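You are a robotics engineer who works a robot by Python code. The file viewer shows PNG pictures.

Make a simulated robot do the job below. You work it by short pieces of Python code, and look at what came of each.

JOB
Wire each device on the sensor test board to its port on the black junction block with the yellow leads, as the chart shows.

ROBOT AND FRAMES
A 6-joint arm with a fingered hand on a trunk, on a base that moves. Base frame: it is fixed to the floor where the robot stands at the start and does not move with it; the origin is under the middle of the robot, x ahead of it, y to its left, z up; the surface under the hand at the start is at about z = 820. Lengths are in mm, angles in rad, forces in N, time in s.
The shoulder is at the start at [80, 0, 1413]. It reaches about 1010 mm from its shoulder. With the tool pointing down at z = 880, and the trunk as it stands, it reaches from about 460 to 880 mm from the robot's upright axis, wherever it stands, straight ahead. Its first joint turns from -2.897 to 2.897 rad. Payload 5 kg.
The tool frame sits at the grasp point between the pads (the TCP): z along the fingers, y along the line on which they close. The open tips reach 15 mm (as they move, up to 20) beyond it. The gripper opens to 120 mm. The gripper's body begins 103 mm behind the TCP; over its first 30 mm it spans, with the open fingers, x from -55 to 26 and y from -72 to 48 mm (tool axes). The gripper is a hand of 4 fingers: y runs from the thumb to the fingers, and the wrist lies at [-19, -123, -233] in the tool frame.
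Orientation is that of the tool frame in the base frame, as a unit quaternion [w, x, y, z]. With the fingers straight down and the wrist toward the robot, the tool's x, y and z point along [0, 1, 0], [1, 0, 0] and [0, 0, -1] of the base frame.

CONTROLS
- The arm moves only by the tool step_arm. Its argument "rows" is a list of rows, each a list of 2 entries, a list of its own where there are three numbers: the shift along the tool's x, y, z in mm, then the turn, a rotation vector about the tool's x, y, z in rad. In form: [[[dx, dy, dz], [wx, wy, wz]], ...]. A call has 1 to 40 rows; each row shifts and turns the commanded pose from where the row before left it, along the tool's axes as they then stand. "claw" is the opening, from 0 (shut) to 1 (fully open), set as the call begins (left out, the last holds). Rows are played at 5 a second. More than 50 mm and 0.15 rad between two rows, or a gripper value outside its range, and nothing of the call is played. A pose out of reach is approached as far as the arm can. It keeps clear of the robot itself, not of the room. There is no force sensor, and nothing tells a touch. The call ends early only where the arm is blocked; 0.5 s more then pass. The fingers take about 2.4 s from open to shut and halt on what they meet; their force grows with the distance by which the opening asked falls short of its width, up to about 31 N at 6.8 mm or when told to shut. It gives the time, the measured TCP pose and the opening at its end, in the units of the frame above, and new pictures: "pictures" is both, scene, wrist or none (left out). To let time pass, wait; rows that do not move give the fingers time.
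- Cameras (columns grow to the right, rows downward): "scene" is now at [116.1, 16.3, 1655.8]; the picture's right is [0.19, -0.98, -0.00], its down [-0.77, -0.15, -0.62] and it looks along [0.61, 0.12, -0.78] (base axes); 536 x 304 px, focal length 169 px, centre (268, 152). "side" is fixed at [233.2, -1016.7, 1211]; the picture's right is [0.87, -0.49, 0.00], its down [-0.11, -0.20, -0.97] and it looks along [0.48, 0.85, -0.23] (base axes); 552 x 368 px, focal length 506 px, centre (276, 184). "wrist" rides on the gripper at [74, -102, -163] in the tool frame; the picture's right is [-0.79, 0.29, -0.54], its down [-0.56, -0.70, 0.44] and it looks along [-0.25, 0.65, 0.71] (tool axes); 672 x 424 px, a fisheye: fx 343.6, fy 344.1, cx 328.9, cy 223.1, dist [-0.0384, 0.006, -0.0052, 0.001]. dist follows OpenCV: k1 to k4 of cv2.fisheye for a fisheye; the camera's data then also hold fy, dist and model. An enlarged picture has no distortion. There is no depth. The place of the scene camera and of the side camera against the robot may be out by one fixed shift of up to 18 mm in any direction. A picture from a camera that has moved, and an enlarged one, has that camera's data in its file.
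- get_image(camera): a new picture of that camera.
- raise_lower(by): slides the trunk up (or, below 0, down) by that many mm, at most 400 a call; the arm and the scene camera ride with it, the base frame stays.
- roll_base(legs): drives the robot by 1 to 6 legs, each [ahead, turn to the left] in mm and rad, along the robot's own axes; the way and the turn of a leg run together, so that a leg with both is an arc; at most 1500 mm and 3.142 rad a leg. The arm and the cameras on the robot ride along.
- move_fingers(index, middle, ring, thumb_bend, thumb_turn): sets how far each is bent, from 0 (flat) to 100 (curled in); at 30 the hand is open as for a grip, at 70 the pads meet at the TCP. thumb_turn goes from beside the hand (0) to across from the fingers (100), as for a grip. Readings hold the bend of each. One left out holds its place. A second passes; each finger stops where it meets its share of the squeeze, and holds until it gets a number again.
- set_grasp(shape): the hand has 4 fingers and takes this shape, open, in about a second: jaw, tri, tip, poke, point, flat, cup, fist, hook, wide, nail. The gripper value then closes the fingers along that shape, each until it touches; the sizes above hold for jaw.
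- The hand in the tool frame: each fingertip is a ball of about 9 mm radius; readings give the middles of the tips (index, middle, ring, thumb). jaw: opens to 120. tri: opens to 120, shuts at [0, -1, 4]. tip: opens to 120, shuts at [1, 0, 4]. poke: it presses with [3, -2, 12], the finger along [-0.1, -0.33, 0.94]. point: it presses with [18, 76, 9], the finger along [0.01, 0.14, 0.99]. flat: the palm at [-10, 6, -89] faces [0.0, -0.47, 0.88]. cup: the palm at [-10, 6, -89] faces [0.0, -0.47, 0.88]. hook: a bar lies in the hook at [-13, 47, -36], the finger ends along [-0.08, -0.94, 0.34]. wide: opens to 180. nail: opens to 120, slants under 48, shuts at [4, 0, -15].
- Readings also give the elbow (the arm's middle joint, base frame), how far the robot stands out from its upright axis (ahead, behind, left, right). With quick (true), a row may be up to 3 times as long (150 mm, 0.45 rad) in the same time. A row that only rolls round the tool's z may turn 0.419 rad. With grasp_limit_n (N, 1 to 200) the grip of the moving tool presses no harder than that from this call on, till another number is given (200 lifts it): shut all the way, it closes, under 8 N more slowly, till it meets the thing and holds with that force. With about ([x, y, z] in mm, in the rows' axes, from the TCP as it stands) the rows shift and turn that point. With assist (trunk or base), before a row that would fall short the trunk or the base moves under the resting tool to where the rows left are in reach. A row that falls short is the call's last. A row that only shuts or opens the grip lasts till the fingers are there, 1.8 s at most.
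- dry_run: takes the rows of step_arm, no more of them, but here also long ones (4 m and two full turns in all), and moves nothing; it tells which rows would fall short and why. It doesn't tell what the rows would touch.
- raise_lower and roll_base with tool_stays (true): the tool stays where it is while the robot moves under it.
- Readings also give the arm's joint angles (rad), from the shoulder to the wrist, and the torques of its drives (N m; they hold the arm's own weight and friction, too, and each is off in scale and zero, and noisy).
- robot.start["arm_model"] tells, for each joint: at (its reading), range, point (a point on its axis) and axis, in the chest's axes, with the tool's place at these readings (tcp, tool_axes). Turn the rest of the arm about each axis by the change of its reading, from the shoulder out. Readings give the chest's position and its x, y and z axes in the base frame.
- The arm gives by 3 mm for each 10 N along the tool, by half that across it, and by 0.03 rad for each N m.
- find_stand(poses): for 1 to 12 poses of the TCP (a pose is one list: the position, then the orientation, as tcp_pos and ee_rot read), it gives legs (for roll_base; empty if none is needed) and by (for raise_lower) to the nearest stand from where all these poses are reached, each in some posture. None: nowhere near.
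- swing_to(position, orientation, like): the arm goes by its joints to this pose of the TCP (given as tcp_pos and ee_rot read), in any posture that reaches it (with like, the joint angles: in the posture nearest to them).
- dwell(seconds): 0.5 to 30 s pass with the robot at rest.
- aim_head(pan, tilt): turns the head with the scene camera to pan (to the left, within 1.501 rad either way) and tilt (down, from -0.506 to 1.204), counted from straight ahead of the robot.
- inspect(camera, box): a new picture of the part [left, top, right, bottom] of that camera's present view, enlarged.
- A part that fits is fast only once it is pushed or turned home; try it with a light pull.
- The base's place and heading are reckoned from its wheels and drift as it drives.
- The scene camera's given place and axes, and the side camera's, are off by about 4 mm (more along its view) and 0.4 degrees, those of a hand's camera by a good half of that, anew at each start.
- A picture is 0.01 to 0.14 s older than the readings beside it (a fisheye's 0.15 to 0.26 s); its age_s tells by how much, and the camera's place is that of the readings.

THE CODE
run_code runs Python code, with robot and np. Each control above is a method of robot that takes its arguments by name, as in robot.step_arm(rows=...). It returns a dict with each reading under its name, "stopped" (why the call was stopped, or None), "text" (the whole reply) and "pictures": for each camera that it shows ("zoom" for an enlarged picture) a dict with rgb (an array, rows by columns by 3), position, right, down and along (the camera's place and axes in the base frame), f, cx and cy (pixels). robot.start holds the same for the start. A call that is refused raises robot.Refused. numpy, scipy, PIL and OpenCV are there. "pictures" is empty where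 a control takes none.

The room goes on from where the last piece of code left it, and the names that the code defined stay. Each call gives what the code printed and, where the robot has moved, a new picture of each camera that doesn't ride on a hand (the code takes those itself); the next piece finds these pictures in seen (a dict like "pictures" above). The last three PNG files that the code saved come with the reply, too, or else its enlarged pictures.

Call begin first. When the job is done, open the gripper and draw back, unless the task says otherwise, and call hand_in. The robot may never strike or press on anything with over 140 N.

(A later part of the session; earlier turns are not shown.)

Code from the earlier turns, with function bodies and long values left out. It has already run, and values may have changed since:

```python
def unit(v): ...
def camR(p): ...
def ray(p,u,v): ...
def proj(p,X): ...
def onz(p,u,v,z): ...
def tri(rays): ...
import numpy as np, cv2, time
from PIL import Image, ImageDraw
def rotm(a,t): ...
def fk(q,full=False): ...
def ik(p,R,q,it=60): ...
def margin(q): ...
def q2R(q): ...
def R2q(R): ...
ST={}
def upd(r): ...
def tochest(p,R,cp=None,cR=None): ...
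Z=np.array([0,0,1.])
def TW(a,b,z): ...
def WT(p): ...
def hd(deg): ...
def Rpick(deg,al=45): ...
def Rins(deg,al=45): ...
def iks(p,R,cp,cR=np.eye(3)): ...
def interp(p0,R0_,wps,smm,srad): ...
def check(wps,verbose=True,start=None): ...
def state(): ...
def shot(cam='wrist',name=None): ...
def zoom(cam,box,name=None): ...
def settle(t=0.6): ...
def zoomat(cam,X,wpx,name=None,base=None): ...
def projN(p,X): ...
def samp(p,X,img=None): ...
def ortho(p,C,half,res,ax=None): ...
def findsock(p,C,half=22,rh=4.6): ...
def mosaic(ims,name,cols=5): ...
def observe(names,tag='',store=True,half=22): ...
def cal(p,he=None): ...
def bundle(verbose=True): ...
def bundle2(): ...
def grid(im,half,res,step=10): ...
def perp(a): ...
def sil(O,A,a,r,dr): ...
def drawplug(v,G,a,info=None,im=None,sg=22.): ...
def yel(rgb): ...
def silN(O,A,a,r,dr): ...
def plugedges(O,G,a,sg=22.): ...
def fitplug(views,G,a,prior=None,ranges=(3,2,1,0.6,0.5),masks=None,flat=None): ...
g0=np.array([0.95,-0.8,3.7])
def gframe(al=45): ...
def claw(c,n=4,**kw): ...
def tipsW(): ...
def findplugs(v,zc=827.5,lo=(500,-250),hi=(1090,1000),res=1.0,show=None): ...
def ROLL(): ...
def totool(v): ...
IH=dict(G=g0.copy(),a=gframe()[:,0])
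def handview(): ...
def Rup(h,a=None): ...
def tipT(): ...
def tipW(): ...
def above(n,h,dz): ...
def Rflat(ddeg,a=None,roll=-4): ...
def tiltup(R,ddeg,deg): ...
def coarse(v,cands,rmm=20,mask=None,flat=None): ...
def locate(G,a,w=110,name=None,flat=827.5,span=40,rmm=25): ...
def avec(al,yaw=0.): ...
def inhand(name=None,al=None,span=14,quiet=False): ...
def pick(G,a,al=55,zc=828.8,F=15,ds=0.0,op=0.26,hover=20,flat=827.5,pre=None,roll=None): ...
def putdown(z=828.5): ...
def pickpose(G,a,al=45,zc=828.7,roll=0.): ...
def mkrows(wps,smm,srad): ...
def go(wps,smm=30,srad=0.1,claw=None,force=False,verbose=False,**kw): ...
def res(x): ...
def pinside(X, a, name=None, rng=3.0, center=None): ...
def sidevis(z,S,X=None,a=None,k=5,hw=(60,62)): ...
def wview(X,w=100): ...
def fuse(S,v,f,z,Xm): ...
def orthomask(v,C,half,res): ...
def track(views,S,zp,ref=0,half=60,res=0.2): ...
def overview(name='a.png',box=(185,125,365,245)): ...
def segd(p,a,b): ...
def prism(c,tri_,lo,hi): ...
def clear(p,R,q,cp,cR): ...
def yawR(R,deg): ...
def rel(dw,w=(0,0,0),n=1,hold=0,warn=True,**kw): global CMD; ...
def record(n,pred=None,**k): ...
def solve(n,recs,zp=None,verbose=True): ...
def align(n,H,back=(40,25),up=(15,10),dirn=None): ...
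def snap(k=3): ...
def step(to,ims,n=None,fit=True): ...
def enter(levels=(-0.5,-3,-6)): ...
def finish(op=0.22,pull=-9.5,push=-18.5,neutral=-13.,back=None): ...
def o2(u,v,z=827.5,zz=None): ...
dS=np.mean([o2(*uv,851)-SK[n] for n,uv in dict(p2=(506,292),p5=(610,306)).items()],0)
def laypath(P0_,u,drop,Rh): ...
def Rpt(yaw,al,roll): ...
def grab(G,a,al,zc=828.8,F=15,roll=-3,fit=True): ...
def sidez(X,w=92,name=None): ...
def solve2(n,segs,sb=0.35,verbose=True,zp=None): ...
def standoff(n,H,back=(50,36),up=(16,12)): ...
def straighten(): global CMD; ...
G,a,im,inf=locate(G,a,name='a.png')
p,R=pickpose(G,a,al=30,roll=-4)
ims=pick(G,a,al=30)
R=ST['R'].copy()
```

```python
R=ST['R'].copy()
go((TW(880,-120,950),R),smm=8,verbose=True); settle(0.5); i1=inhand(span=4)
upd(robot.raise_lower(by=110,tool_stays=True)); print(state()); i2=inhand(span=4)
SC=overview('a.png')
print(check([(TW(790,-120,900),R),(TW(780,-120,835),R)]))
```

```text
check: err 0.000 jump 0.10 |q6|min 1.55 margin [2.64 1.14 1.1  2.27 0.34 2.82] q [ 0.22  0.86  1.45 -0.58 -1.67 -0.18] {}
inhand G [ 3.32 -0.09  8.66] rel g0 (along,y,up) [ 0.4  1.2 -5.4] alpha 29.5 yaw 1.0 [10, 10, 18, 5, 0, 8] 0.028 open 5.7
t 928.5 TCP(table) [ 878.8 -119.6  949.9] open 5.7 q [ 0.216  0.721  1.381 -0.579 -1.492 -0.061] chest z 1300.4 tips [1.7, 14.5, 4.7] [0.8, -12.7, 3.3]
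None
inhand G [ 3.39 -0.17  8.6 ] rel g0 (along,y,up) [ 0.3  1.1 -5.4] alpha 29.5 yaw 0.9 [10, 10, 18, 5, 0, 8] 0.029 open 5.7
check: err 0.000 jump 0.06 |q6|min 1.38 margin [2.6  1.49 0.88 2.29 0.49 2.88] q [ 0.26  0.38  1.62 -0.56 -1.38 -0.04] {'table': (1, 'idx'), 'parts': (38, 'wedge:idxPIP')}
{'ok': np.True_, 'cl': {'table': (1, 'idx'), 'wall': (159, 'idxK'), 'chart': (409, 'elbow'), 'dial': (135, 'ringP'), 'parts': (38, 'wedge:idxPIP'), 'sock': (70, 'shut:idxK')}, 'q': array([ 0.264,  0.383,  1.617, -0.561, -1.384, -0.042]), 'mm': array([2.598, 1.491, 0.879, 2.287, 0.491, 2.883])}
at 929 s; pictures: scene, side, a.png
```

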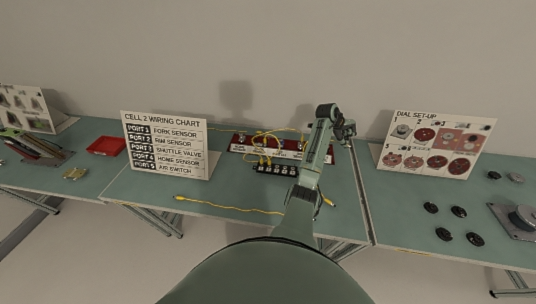

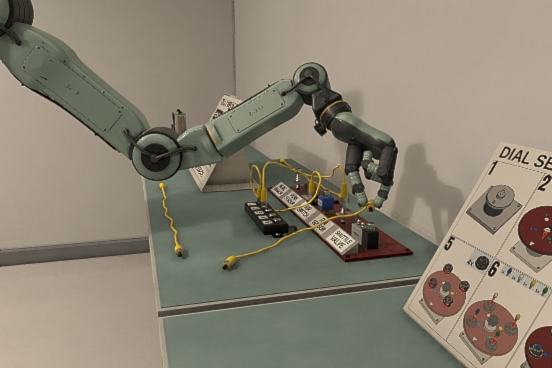

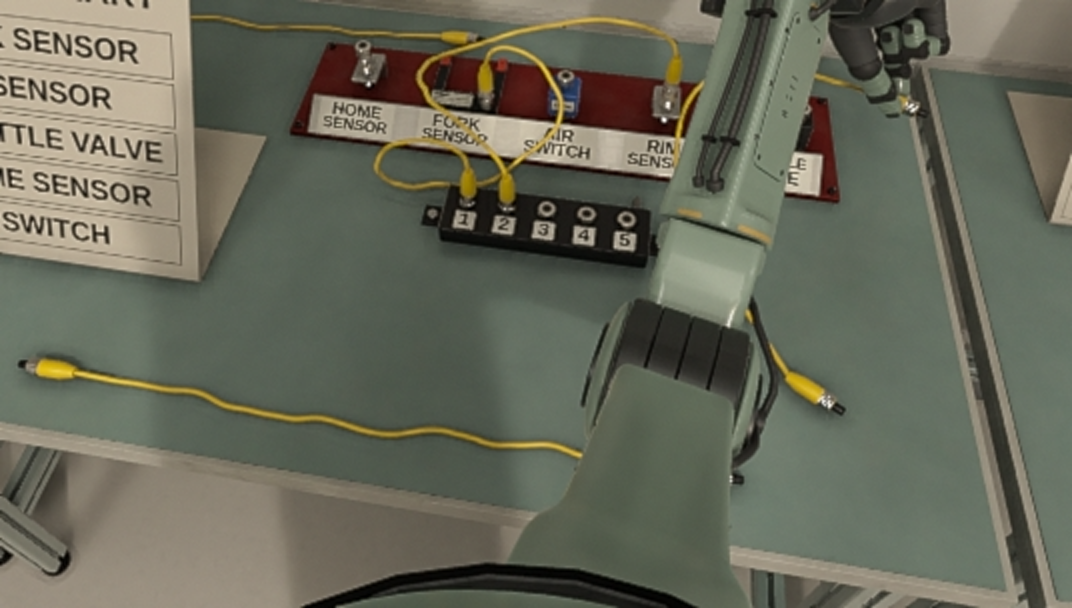

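```python
R=ST['R'].copy()
R2=Rflat(-95)
go([(TW(800,-130,905),Rflat(-106))],smm=7,srad=0.03,verbose=True); settle(0.5); i1=inhand(span=4)
go([(TW(765,-125,850),R2)],smm=7,srad=0.03,verbose=True); settle(0.5); i1=inhand(span=4)
Gw=ST['p']+ST['R']@IH['G']; aw=ST['R']@IH['a']; print(WT(Gw),WT(aw))
putdown(); settle(0.8)
G,a,im,inf=locate(Gw,unit(aw*[1,1,0]),name='b.png')
print(state())
```

```text
check: err 0.000 jump 0.09 |q6|min 1.46 margin [2.54 1.5  0.84 2.32 0.52 2.71] q [ 0.32  0.46  1.72 -0.39 -1.46 -0.3 ] {}
inhand G [ 3.5  -0.15  8.79] rel g0 (along,y,up) [ 0.3  1.1 -5.6] alpha 29.7 yaw 0.9 [10, 10, 17, 5, 0, 8] 0.033 open 5.6
check: err 0.000 jump 0.05 |q6|min 1.32 margin [2.47 1.44 0.75 2.5  0.59 2.52] q [ 0.39  0.29  1.81 -0.21 -1.32 -0.49] {'table': (16, 'idx'), 'parts': (45, 'wedge:idxPIP')}
inhand G [ 3.66 -0.31  8.58] rel g0 (along,y,up) [ 0.1  1.  -5.5] alpha 30.1 yaw 0.9 [10, 10, 17, 6, 0, 8] 0.031 open 5.6
[ 763.085 -126.063  840.118] [-0.088 -0.996 -0.014]
plug [ 770.3 -131.4  827.6] dir -147.4 sc 79 [10, 10, 18, 18, 21, 8] 0.051
t 942.1 TCP(table) [ 763.6 -126.   883.1] open 32.9 q [ 0.389  0.328  1.864 -0.209 -1.403 -0.506] chest z 1300.4 tips [1.3, 25.6, 4.4] [-0.1, -27.1, 3.9]
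None
at 942 s; pictures: scene, side, b.png
```

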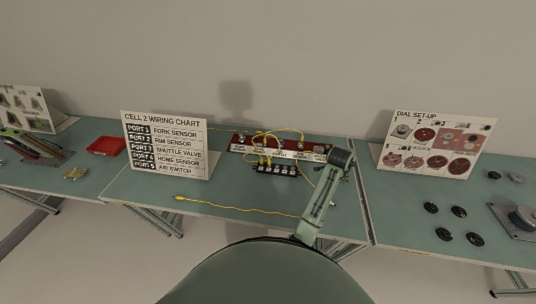

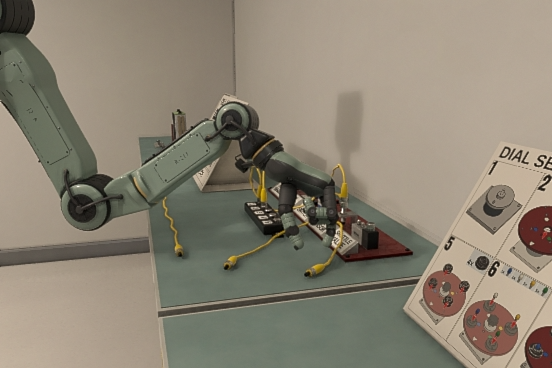

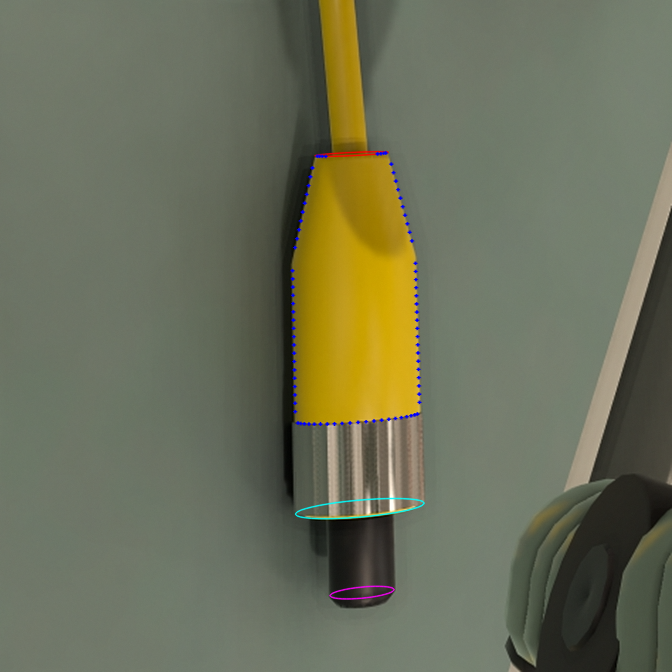

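```python
for al in (55,50,45):
    p,R=pickpose(G,a,al=al,roll=-4)
    print(al); c=check([(ST['p']+60*Z,ST['R']),(p+70*Z,R),(p,R)])
for cz in (0,60,120,-60):
    p,R=pickpose(G,a,al=55,roll=-4)
    cp=ST['cp']+cz*Z
    q,e=ik(*tochest(ST['p']+60*Z,ST['R'],cp),ST['q'])
    print(cz); c=check([(p+70*Z,R),(p,R)],start=(ST['p']+60*Z,ST['R'],q,cp))
SC=overview('a.png')
```

```text
55
check: err 0.000 jump 0.12 |q6|min 1.46 margin [2.47 1.44 0.62 1.74 0.27 2.46] q [ 0.14  0.72  0.84 -1.1  -1.64  0.45] {'table': (-1, 'idx'), 'parts': (-22, 'wedge:cam'), 'sock': (11, 'rim:wrist')}
50
check: err 0.000 jump 0.11 |q6|min 1.46 margin [2.47 1.47 0.62 1.8  0.27 2.46] q [ 0.15  0.68  0.96 -1.04 -1.64  0.44] {'table': (-1, 'idx'), 'parts': (-7, 'wedge:cam'), 'sock': (30, 'rim:wrist')}
45
check: err 0.000 jump 0.10 |q6|min 1.46 margin [2.47 1.49 0.62 1.86 0.27 2.46] q [ 0.17  0.65  1.06 -0.99 -1.64  0.43] {'table': (-1, 'idx'), 'parts': (8, 'wedge:cam'), 'sock': (43, 'rim:cam')}
0
check: err 0.000 jump 0.12 |q6|min 1.56 margin [2.51 1.44 0.65 1.74 0.27 2.51] q [ 0.14  0.72  0.84 -1.1  -1.64  0.45] {'table': (-1, 'idx'), 'parts': (-22, 'wedge:cam'), 'sock': (11, 'rim:wrist')}
60
check: err 0.000 jump 0.15 |q6|min 1.41 margin [2.51 1.36 0.47 1.76 0.35 2.32] q [ 0.14  0.8   0.51 -1.1  -1.52  0.68] {'table': (-1, 'idx'), 'parts': (-22, 'wedge:cam'), 'sock': (11, 'rim:wrist')}
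120
check: err 0.076 jump 0.22 |q6|min 1.25 margin [2.51 1.33 0.39 1.76 0.46 2.25] q [ 0.14  0.75  0.47 -1.09 -1.48  0.75] {'table': (-1, 'idx'), 'parts': (-22, 'wedge:cam'), 'sock': (11, 'rim:wrist')}
-60
check: err 0.000 jump 0.11 |q6|min 1.69 margin [2.51 1.42 0.6  1.71 0.21 2.47] q [ 0.14  0.72  1.03 -1.12 -1.72  0.29] {'table': (-1, 'idx'), 'parts': (-22, 'wedge:cam'), 'sock': (11, 'rim:wrist')}
at 942 s; pictures: a.png
```

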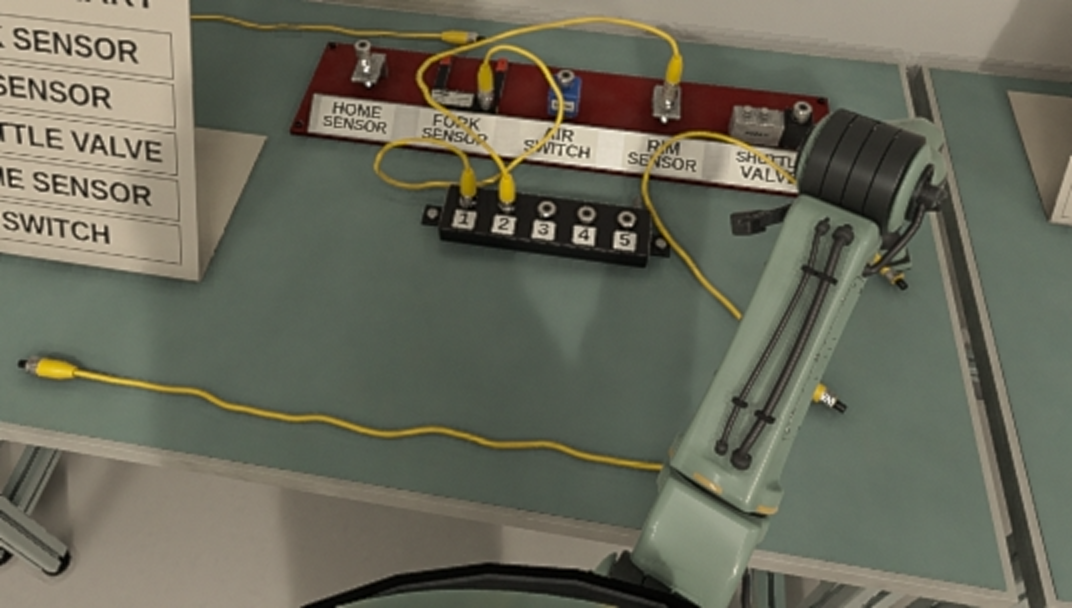

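```python
GR,aR=G.copy(),a.copy()
print(WT(o2(843,409)-dS), WT(o2(820,397)-dS))
b=cal(shot('wrist')); Image.fromarray(b['rgb']).save('b.png')
GL=o2(843,409)-dS-32*hd(-135); aL=hd(-135); print(WT(GL))
for cz in (0,60,120,180):
    p,R=pickpose(GL,aL,al=55,roll=-4)
    cp=ST['cp']+cz*Z
    q,e=ik(*tochest(ST['p']+60*Z,ST['R'],cp),ST['q'])
    print(cz); c=check([(p+70*Z,R),(p,R)],start=(ST['p']+60*Z,ST['R'],q,cp))
```

```text
[609.198 -76.615 827.238] [617.765 -57.832 827.238]
[631.825 -53.988 827.238]
0
check: err 0.000 jump 0.11 |q6|min 1.57 margin [2.52 1.33 0.57 1.7  0.21 2.51] q [-0.    0.18  1.72 -1.13 -1.72  0.12] {'table': (-1, 'idx'), 'parts': (30, 'block:cam'), 'sock': (59, 'p4:cam')}
60
check: err 0.000 jump 0.11 |q6|min 1.42 margin [2.52 1.31 0.66 1.73 0.28 2.56] q [-0.    0.16  1.56 -1.11 -1.64  0.27] {'table': (-1, 'idx'), 'parts': (30, 'block:cam'), 'sock': (59, 'p4:cam')}
120
check: err 0.000 jump 0.11 |q6|min 1.26 margin [2.52 1.31 0.77 1.75 0.35 2.57] q [-0.    0.17  1.38 -1.1  -1.56  0.43] {'table': (-1, 'idx'), 'parts': (30, 'block:cam'), 'sock': (59, 'p4:cam')}
180
check: err 0.000 jump 0.12 |q6|min 1.10 margin [2.52 1.29 0.91 1.75 0.43 2.4 ] q [-0.    0.21  1.15 -1.11 -1.48  0.61] {'table': (-1, 'idx'), 'parts': (30, 'block:cam'), 'sock': (59, 'p4:cam')}
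at 942 s; pictures: b.png
```

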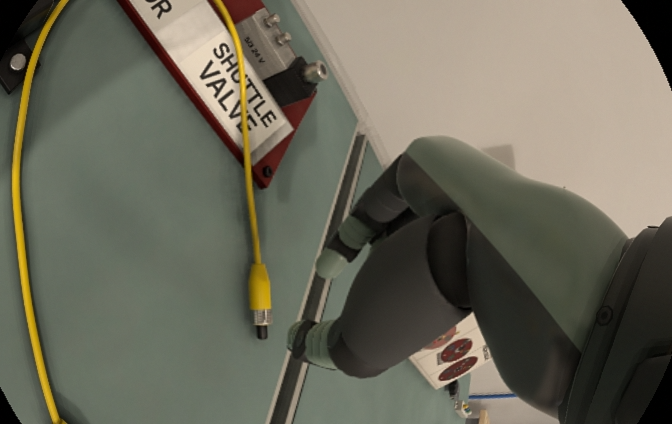

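```python
rel(60*Z,n=4); upd(robot.raise_lower(by=130))
p,R=pickpose(GL,aL,al=55,roll=-4)
go([(p+130*Z,R),(p+60*Z,R)],claw=0.26,verbose=True); settle(0.8)
G,a,im,inf=locate(GL,aL,name='a.png'); 
p,R=pickpose(G,a,al=55,roll=-4); check([(p+20*Z,R),(p,R)])
Image.fromarray(shot('wrist')['rgb']).save('b.png')
```

```text
check: err 0.000 jump 0.11 |q6|min 1.54 margin [2.52 1.32 0.6  1.74 0.29 2.52] q [-0.    0.17  1.53 -1.11 -1.63  0.3 ] {'table': (59, 'idx')}
plug [626.7 -49.4 827.7] dir -121.2 sc 77 [10, 10, 18, 18, 21, 7] 0.031
check: err 0.000 jump 0.08 |q6|min 1.36 margin [2.84 1.18 0.97 1.76 0.45 2.68] q [-0.02  0.03  1.53 -1.1  -1.36  0.32] {'table': (-1, 'idx')}
at 949 s; pictures: scene, side, a.png, b.png
```

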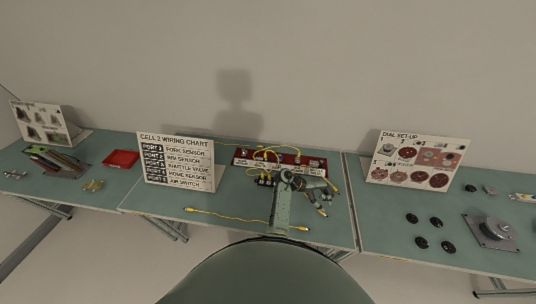

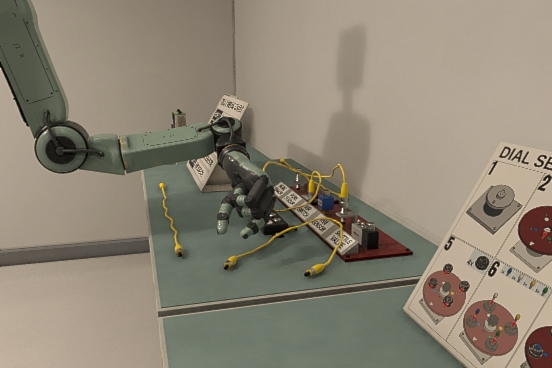

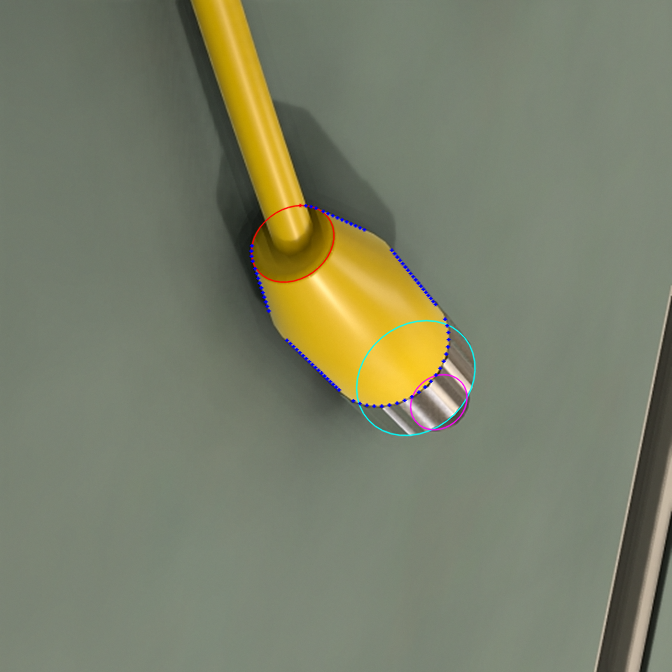

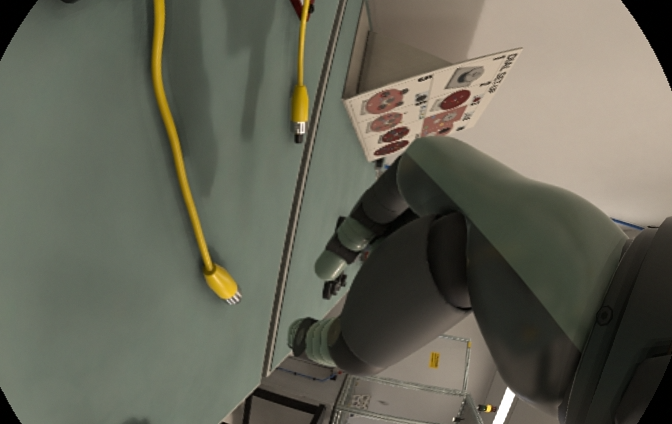

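```python
ims=pick(G,a,al=55)
mosaic(ims,'a.png',3); print(state())
```

```text
plug [625.7 -48.6 826.4] dir -120.6 sc 80 [10, 10, 18, 18, 21, 8] 0.031
down [[647.4, -61.5, 828.3], [603.0, -36.5, 830.4]] [-0.01, 11.3, 0.56, 8.42, -0.95, 0.23, 0.0]
inhand G [ 4.08 -1.91  4.71] rel g0 (along,y,up) [-0.9 -0.9 -3.2] alpha 55.3 yaw 1.5 [10, 10, 12, 13, 0, 8] 0.018 open 8.3
inhand G [ 3.98 -1.77  4.62] rel g0 (along,y,up) [-1.  -0.7 -3.1] alpha 54.9 yaw 0.4 [10, 10, 12, 13, 0, 8] 0.016 open 8.4
t 961.0 TCP(table) [625.8 -47.  844. ] open 8.4 q [-0.017  0.012  1.58  -1.087 -1.37   0.284] chest z 1429.7 tips [1.4, 14.3, 6.1] [0.4, -14.8, 3.0]
None
at 961 s; pictures: scene, side
```

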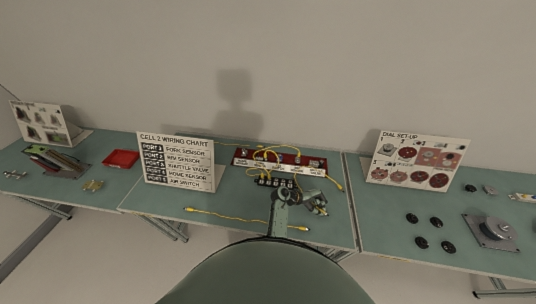

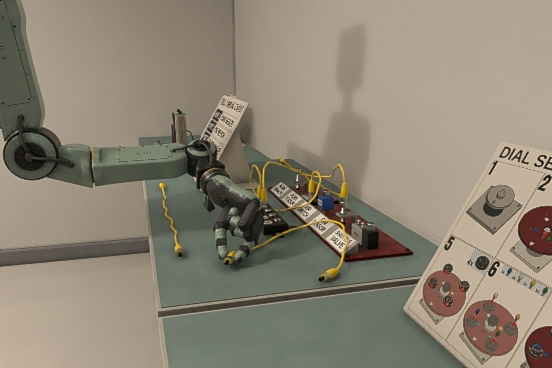

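```python
R=ST['R'].copy()
Rh=tiltup(Rflat(-90),-90,55)
R1=tiltup(Rflat(-105),-105,20)
go([(TW(640,-70,950),R),(TW(650,-100,1080),R1)],smm=12,srad=0.05,verbose=True); settle(0.5); inhand(span=4)
upd(robot.raise_lower(by=1550-ST['cp'][2])); print(state())
check([(TW(630,-130,1440),Rh)])
```

```text
check: err 0.000 jump 0.07 |q6|min 1.27 margin [2.81 1.17 0.5  1.73 0.54 2.53] q [ 0.06  0.03  2.06 -1.13 -1.27 -0.47] {'table': (29, 'idx')}
inhand G [ 4.22 -1.44  4.73] rel g0 (along,y,up) [-1.  -0.4 -3.3] alpha 54.8 yaw -0.7 [10, 8, 13, 13, 0, 4] 0.017 open 8.5
t 968.4 TCP(table) [ 652.9  -99.9 1200.5] open 8.5 q [ 0.059  0.031  2.056 -1.131 -1.265 -0.471] chest z 1548.8 tips [1.4, 14.3, 6.1] [0.4, -14.8, 3.0]
None
check: err 0.000 jump 0.09 |q6|min 0.78 margin [2.61 1.15 0.13 1.69 0.76 1.76] q [ 0.25  0.01  2.43 -0.9  -0.78 -1.24] {}
at 968 s; pictures: scene, side, 1397_zoom.png
```

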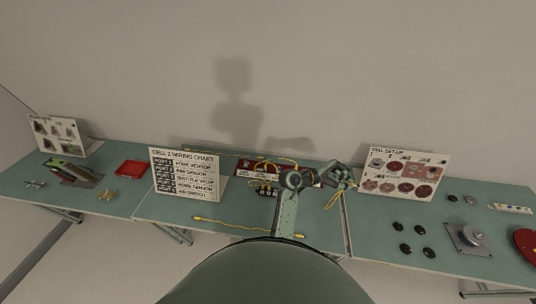

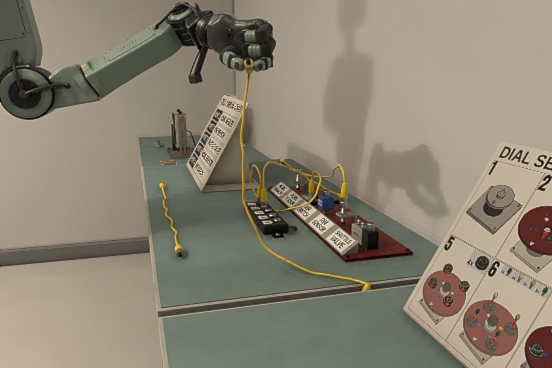

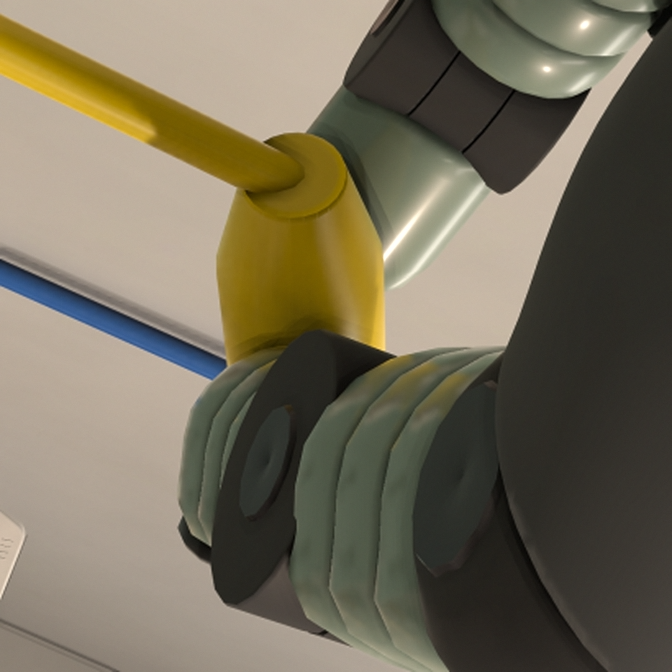

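```python
z=zoom('side',(325,255,417,316)); Image.fromarray(z['rgb']).save('a.png')
z=zoom('scene',(300,160,390,230)); Image.fromarray(cv2.resize(z['rgb'],None,fx=1.5,fy=1.5)).save('b.png')
```

```text
at 971 s; pictures: a.png, b.png
```

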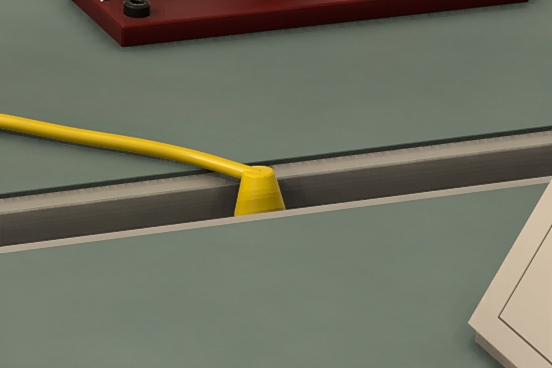

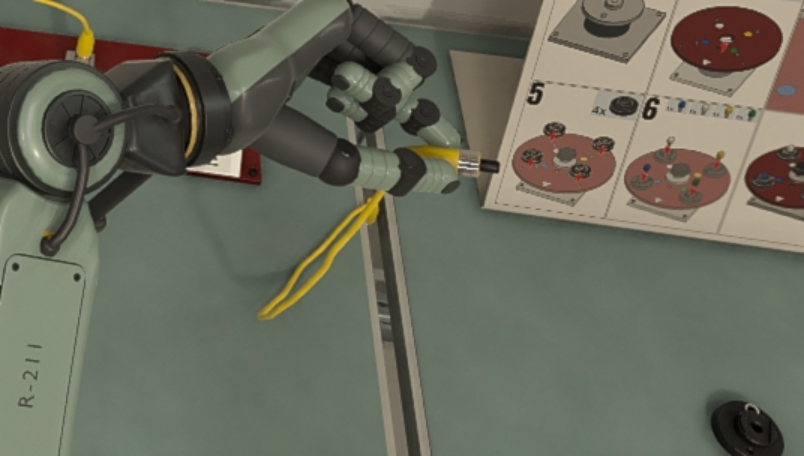

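```python
s=sidez(TW(800,-190,825),w=92)
Image.fromarray(s['rgb']).save('a.png')
z=zoom('side',(325,255,417,316))
X=onz(z,260,172,828); print(WT(X))
Rh=tiltup(Rflat(-90),-90,55)
check([(TW(800,-215,1300),Rh),(TW(800,-215,1450),Rh)])
```

```text
[ 852.541 -175.919  828.   ]
check: err 0.000 jump 0.11 |q6|min 0.50 margin [2.53 1.2  0.54 1.36 0.8  1.85] q [ 0.33  0.41  1.9  -0.9  -0.65 -1.15] {}
at 971 s; pictures: a.png
```

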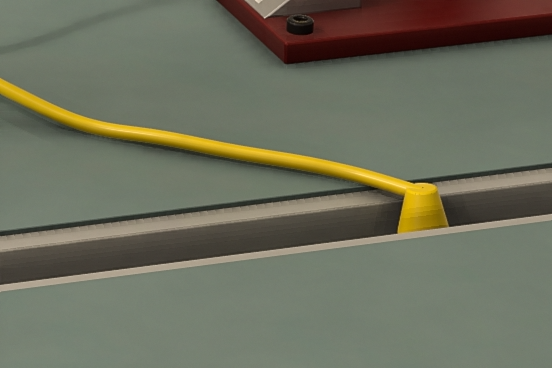

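```python
go([(TW(835,-205,1300),Rh)],smm=10,srad=0.04,verbose=True); settle(0.5); inhand(span=4)
z1=zoom('side',(290,200,428,292))['rgb']
rel(50*Z,n=10); settle(0.5); inhand(span=4)
z2=zoom('side',(290,210,428,302))['rgb']
mosaic([z1,z2],'a.png',2)
```

```text
check: err 0.000 jump 0.08 |q6|min 0.53 margin [2.57 1.21 0.54 1.29 0.8  2.48] q [ 0.29  0.34  1.54 -1.57 -0.53 -0.38] {}
inhand G [ 3.96 -1.04  4.68] rel g0 (along,y,up) [-0.9  0.  -3. ] alpha 54.5 yaw 0.1 [10, 10, 14, 13, 0, 4] 0.022 open 9.1
inhand G [ 4.57 -1.06  4.89] rel g0 (along,y,up) [-1.1  0.  -3.6] alpha 54.5 yaw -0.9 [10, 10, 14, 14, 0, 4] 0.021 open 8.1
at 980 s; pictures: scene, side, a.png
```

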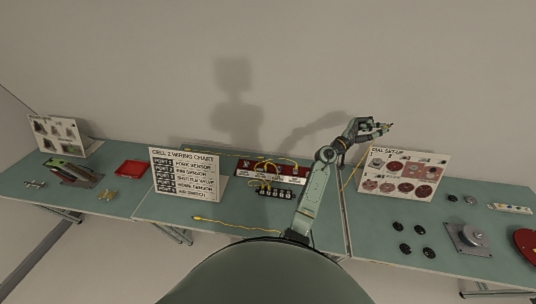

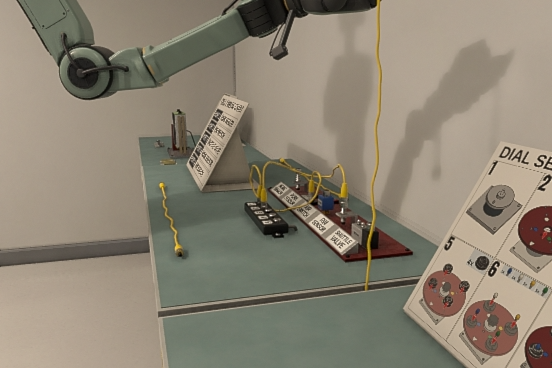

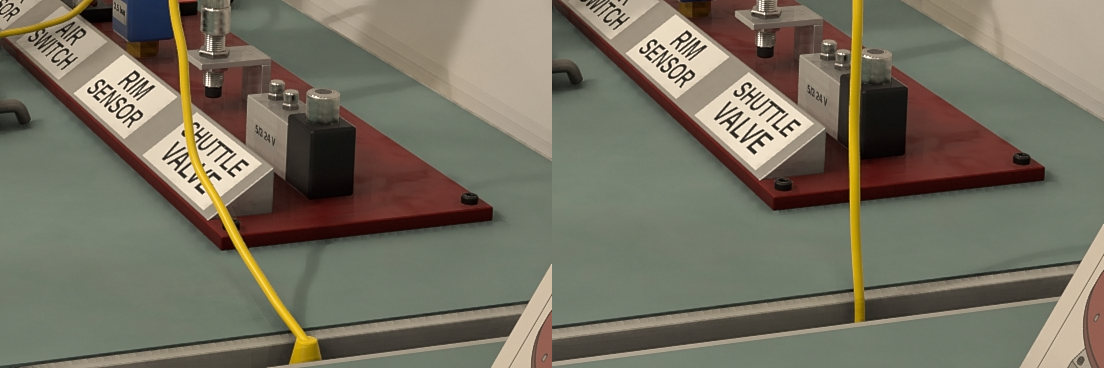

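```python
ims=[]
for k in range(3):
    rel(15*Z,n=6); settle(0.5); inhand(span=4)
    ims.append(zoom('side',(322,250,414,311))['rgb'])
    F=gframe(IH['al']); d=F.T@(IH['G']-g0)
    if d[2]<-4.5 or IH['al']<50 or d[0]<-2.5: break
mosaic(ims,'a.png',2)
```

```text
inhand G [ 4.14 -1.01  4.86] rel g0 (along,y,up) [-0.9  0.  -3.3] alpha 54.2 yaw 0.3 [10, 10, 14, 13, 0, 4] 0.021 open 8.1
inhand G [ 4.17 -1.03  4.82] rel g0 (along,y,up) [-1.   0.  -3.3] alpha 54.2 yaw 0.3 [10, 10, 14, 13, 0, 4] 0.021 open 8.1
inhand G [ 4.4  -1.04  4.8 ] rel g0 (along,y,up) [-1.1  0.  -3.4] alpha 54.1 yaw -1.1 [10, 10, 14, 14, 0, 4] 0.023 open 8.8
at 990 s; pictures: scene, side, a.png
```

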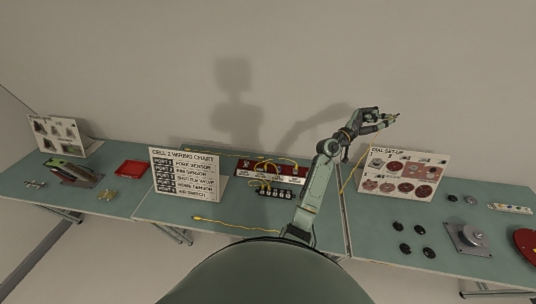

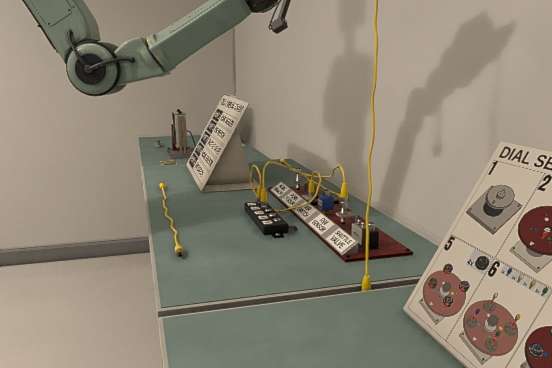

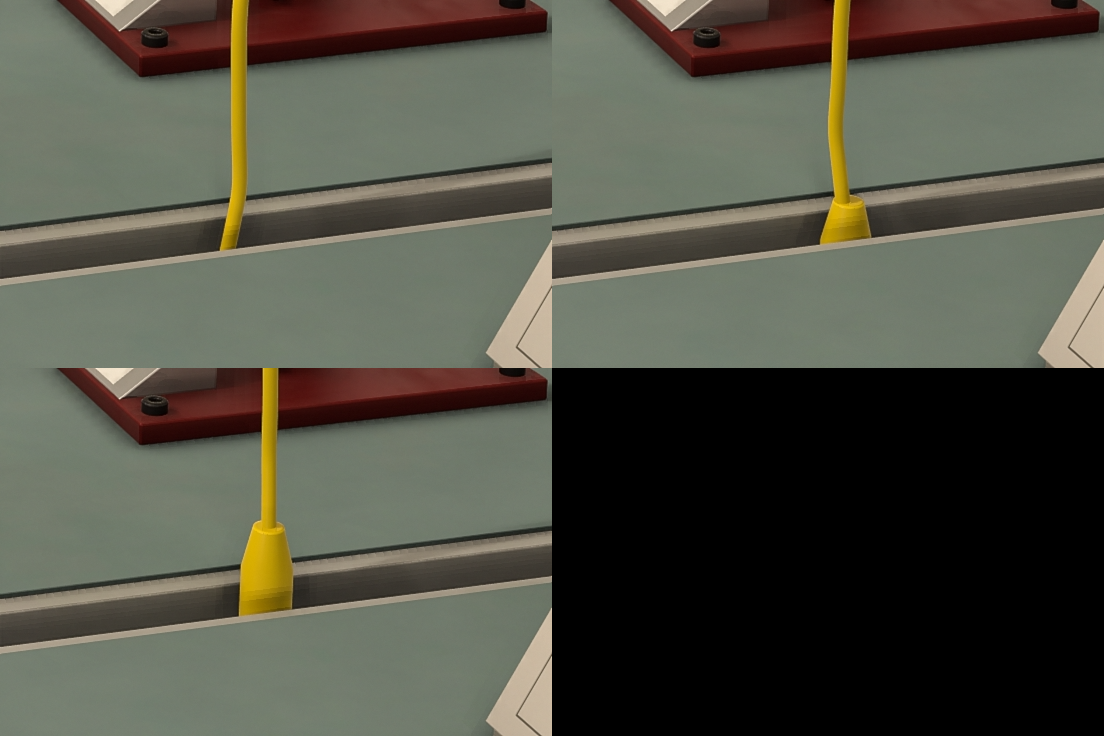

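```python
rel(50*Z,n=14); settle(0.5); inhand(span=4)
go([(TW(625,-95,1440),Rh)],smm=5,srad=0.04,verbose=True); settle(10); inhand(span=4)
print(state())
z=zoom('side',(180,190,318,282)); Image.fromarray(z['rgb']).save('a.png')
```

```text
inhand G [ 4.41 -1.06  4.8 ] rel g0 (along,y,up) [-1.1  0.  -3.5] alpha 54.1 yaw -1.2 [10, 10, 14, 14, 0, 4] 0.021 open 8.8
check: err 0.000 jump 0.07 |q6|min 0.66 margin [2.58 1.14 0.09 1.87 1.16 1.77] q [ 0.14 -0.01  2.48 -0.99 -0.85 -1.22] {}
inhand G [ 4.42 -1.15  4.94] rel g0 (along,y,up) [-1.1 -0.1 -3.5] alpha 53.6 yaw -0.5 [10, 10, 14, 14, 0, 4] 0.019 open 8.5
t 1014.3 TCP(table) [ 623.7  -97.2 1438.7] open 8.5 q [ 0.147 -0.017  2.477 -0.991 -0.845 -1.222] chest z 1550.2 tips [1.1, 14.3, 4.5] [0.0, -14.2, 3.1]
None
at 1014 s; pictures: scene, side, a.png
```

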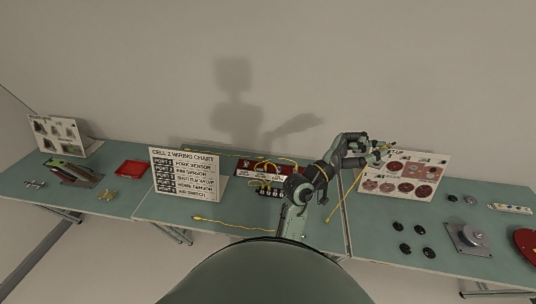

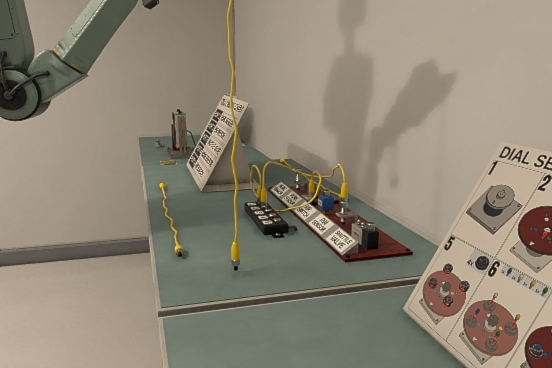

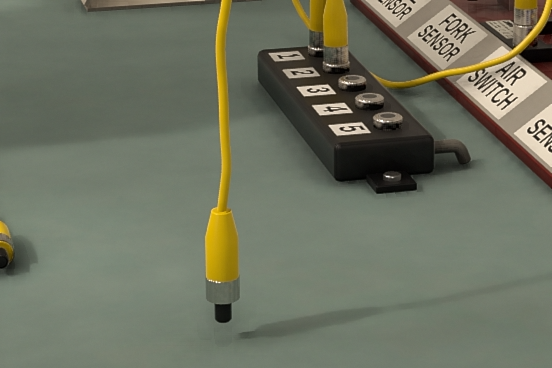

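```python
rear=ST['p']+ST['R']@(IH['G']-22*IH['a']); print(WT(rear))
out=[]
for k in range(3):
    z=zoom('side',(205,225,274,281)); out.append(z['rgb']); settle(0.5)
mosaic(out,'a.png',3)
print(z['rgb'].shape)
z=zoom('side',(180,190,318,282))
for zz in (820,825,830,835,840): print(zz,WT(onz(z,223,322,zz)))
```

```text
[ 622.534  -91.069 1417.972]
(368, 552, 3)
820 [639.518 -30.153 820.   ]
825 [637.087 -41.805 825.   ]
830 [634.655 -53.457 830.   ]
835 [632.224 -65.109 835.   ]
840 [629.792 -76.761 840.   ]
at 1016 s; pictures: scene, side, a.png
```

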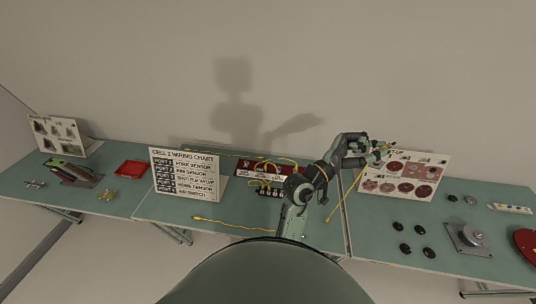

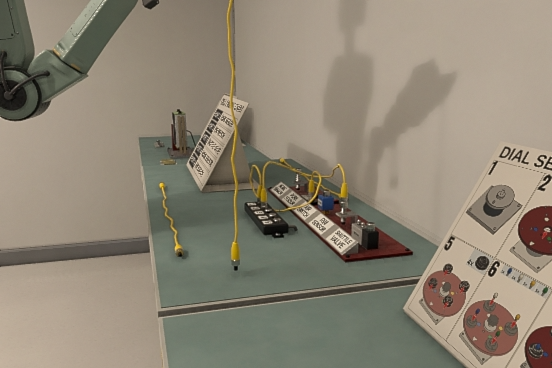

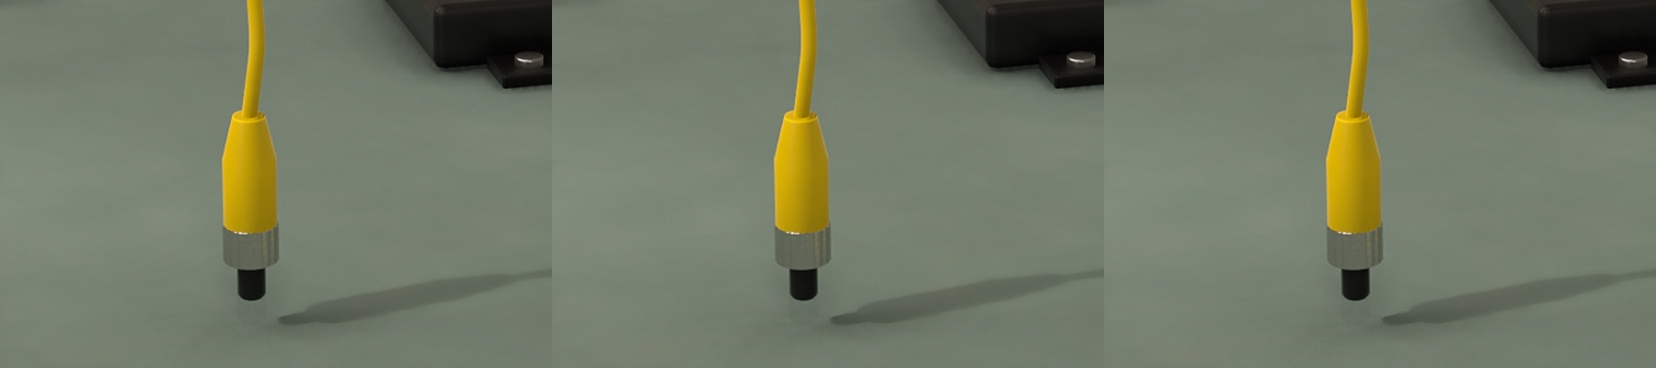

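```python
P0=ST['p'].copy()
go(laypath(P0,hd(58),9.5,Rh),smm=4,verbose=True); settle(1); inhand(span=4)
SC=overview('a.png'); print(state())
```

```text
check: err 0.000 jump 0.05 |q6|min 0.82 margin [2.51 1.11 0.1  1.24 0.89 1.82] q [-0.35  0.13  1.97 -1.62 -1.12 -0.7 ] {}
inhand G [ 4.52 -1.08  5.03] rel g0 (along,y,up) [-1.   0.  -3.7] alpha 54.0 yaw -0.5 [10, 10, 14, 14, 0, 4] 0.019 open 8.5
t 1030.3 TCP(table) [ 735.4   81.  1348.1] open 8.5 q [-0.353  0.134  1.969 -1.623 -1.117 -0.691] chest z 1550.2 tips [1.1, 14.3, 4.5] [0.0, -14.2, 3.1]
None
at 1031 s; pictures: scene, side, a.png
```

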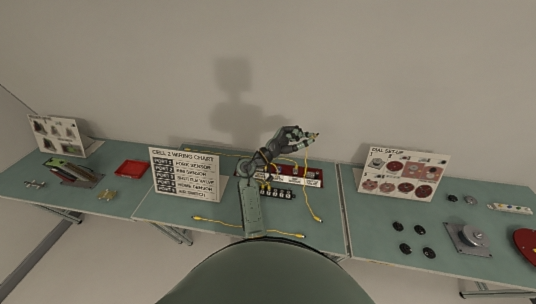

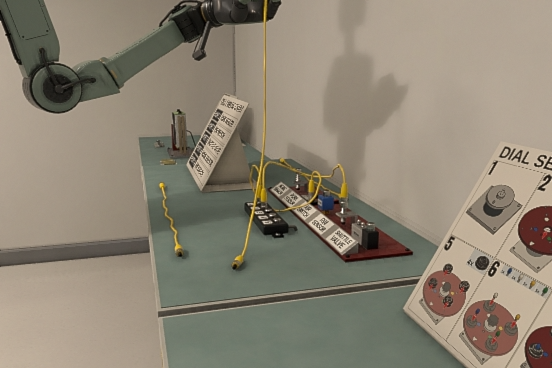

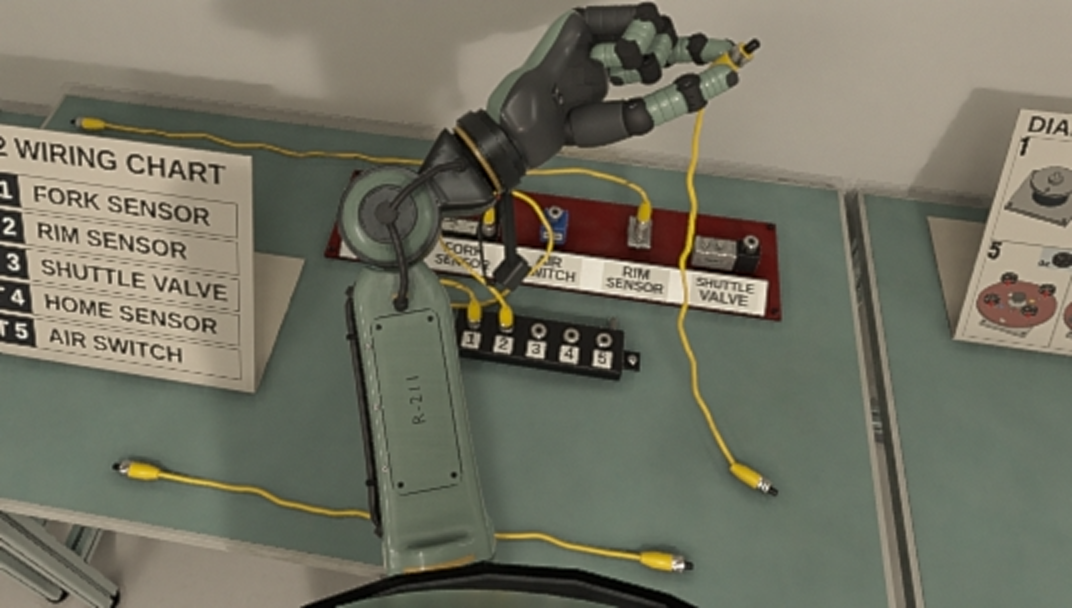

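```python
def route(n,H,via,cz,st=None):
    p,R=above(n,H,50)
    wps=via+[(p-40*hd(H)+60*Z,R),(p-40*hd(H),R)]
    return wps
for cz in (1375,1320,1280):
  cp=ST['cp'].copy(); dz=cz-cp[2]; cp[2]=cz
  p1=TW(830,20,1220); R1=Rpick(-90,55)
  q,e=ik(*tochest(p1,R1,cp),ST['q'])
  for H in (60,70,85):
    via=[(TW(850,-20,1150),Rpick(-90,10)),(TW(880,-60,1080),Rins(90,65))]
    w=route('shut',H,via,cz); p,R=above('shut',H,0)
    print(cz,H,end=' '); check(w+[(p+48*-hd(H)+15*Z,R),(p,R),(p-20*Z,R)],start=(p1,R1,q,cp))
```

```text
1375 60 check: err 0.000 jump 0.09 |q6|min 1.01 margin [2.28 1.32 0.62 2.16 0.09 2.25] q [ 0.5   0.52  1.24  0.5  -1.01  0.21] {'parts': (12, 'shutb:thb'), 'sock': (4, 'shut:thb')}
1375 70 check: err 0.000 jump 0.09 |q6|min 1.08 margin [2.25 1.32 0.62 2.16 0.09 2.25] q [ 0.53  0.6   1.1   0.66 -1.08 -0.03] {'parts': (12, 'shutb:thb'), 'sock': (4, 'shut:thb')}
1375 85 check: err 0.000 jump 0.09 |q6|min 1.17 margin [2.23 1.28 0.62 2.02 0.09 2.25] q [ 0.57  0.78  0.77  0.83 -1.17 -0.39] {'parts': (12, 'shutb:thb'), 'sock': (4, 'shut:thb')}
1320 60 check: err 0.000 jump 0.09 |q6|min 1.14 margin [ 2.28  1.25  0.63  2.15 -0.    2.18] q [ 0.5   0.54  1.37  0.46 -1.14  0.28] {'parts': (12, 'shutb:thb'), 'sock': (4, 'shut:thb')}
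1320 70 check: err 0.000 jump 0.09 |q6|min 1.20 margin [ 2.25  1.25  0.63  2.15 -0.    2.18] q [ 0.53  0.62  1.23  0.62 -1.2   0.06] {'parts': (12, 'shutb:thb'), 'sock': (4, 'shut:thb')}
1320 85 check: err 0.000 jump 0.09 |q6|min 1.28 margin [ 2.23  1.25  0.63  2.06 -0.    2.18] q [ 0.57  0.77  0.95  0.78 -1.28 -0.26] {'parts': (12, 'shutb:thb'), 'sock': (4, 'shut:thb')}
1280 60 check: err 0.000 jump 0.10 |q6|min 1.23 margin [ 2.28  1.18  0.66  2.14 -0.06  2.13] q [ 0.5   0.57  1.44  0.45 -1.23  0.33] {'parts': (12, 'shutb:thb'), 'sock': (4, 'shut:thb')}
1280 70 check: err 0.000 jump 0.10 |q6|min 1.28 margin [ 2.25  1.18  0.66  2.14 -0.06  2.13] q [ 0.53  0.64  1.31  0.6  -1.28  0.12] {'parts': (12, 'shutb:thb'), 'sock': (4, 'shut:thb')}
1280 85 check: err 0.000 jump 0.10 |q6|min 1.36 margin [ 2.23  1.18  0.66  2.07 -0.06  2.13] q [ 0.57  0.79  1.04  0.77 -1.36 -0.18] {'parts': (12, 'shutb:thb'), 'sock': (4, 'shut:thb')}
at 1031 s; pictures: none, as the robot has not moved
```

```python
go([(TW(820,30,1280),Rpick(-90,58))],smm=10,srad=0.05,verbose=True)
upd(robot.raise_lower(by=-90)); upd(robot.raise_lower(by=1375-ST['cp'][2],tool_stays=True)); inhand(span=4); print(state())
H=70
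go([(TW(850,-10,1140),Rpick(-90,10))],smm=10,srad=0.05,verbose=True); settle(0.5); inhand(span=4)
go([(TW(880,-50,1080),Rins(90,65))],smm=10,srad=0.05,verbose=True); settle(0.5); inhand(span=6)
p,R=above('shut',H,50)
go([(p-40*hd(H)+40*Z,R),(p-40*hd(H),R)],smm=10,srad=0.05,verbose=True); settle(0.5); inhand('b.png',span=6)
SC=overview('a.png'); print(state())
```

```text
check: err 0.000 jump 0.07 |q6|min 1.15 margin [2.52 1.31 0.6  1.3  0.5  2.31] q [-0.11  0.46  1.92 -0.83 -1.51 -0.61] {}
inhand G [ 4.69 -1.06  5.12] rel g0 (along,y,up) [-1.1  0.  -3.9] alpha 54.0 yaw -0.4 [10, 10, 14, 14, 0, 4] 0.022 open 8.5
t 1039.5 TCP(table) [ 819.1   30.1 1193. ] open 8.5 q [-0.115  0.613  1.972 -0.831 -1.651 -0.768] chest z 1375.1 tips [1.1, 14.3, 4.5] [0.0, -14.2, 3.1]
None
check: err 0.000 jump 0.09 |q6|min 1.70 margin [2.57 1.39 0.59 2.1  0.11 2.26] q [ 0.29  0.77  1.79  0.05 -1.9  -0.33] {}
inhand G [ 4.86 -1.23  4.9 ] rel g0 (along,y,up) [-1.3 -0.1 -3.9] alpha 53.9 yaw -0.4 [10, 7, 14, 14, 0, 6] 0.023 open 8.4
check: err 0.000 jump 0.09 |q6|min 1.69 margin [2.32 1.33 0.81 2.21 0.13 2.71] q [ 0.55  0.83  1.32  0.66 -1.69 -0.17] {}
inhand G [ 5.12 -2.21  5.06] rel g0 (along,y,up) [-1.3 -1.1 -4.3] alpha 54.4 yaw 1.0 [9, 8, 13, 13, 0, 8] 0.027 open 7.8
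check: err 0.000 jump 0.06 |q6|min 1.27 margin [2.27 1.36 1.17 2.21 0.37 2.87] q [ 0.59  0.67  1.2   0.63 -1.27  0.04] {}
inhand G [ 5.19 -2.24  5.12] rel g0 (along,y,up) [-1.3 -1.1 -4.4] alpha 54.5 yaw 1.0 [9, 5, 13, 13, 0, 8] 0.025 open 7.8
t 1051.1 TCP(table) [904.2 -98.7 964. ] open 7.8 q [ 0.593  0.663  1.211  0.628 -1.267  0.044] chest z 1374.6 tips [1.7, 13.4, 5.0] [0.1, -15.2, 3.0]
None
at 1051 s; pictures: scene, side, b.png, a.png
```

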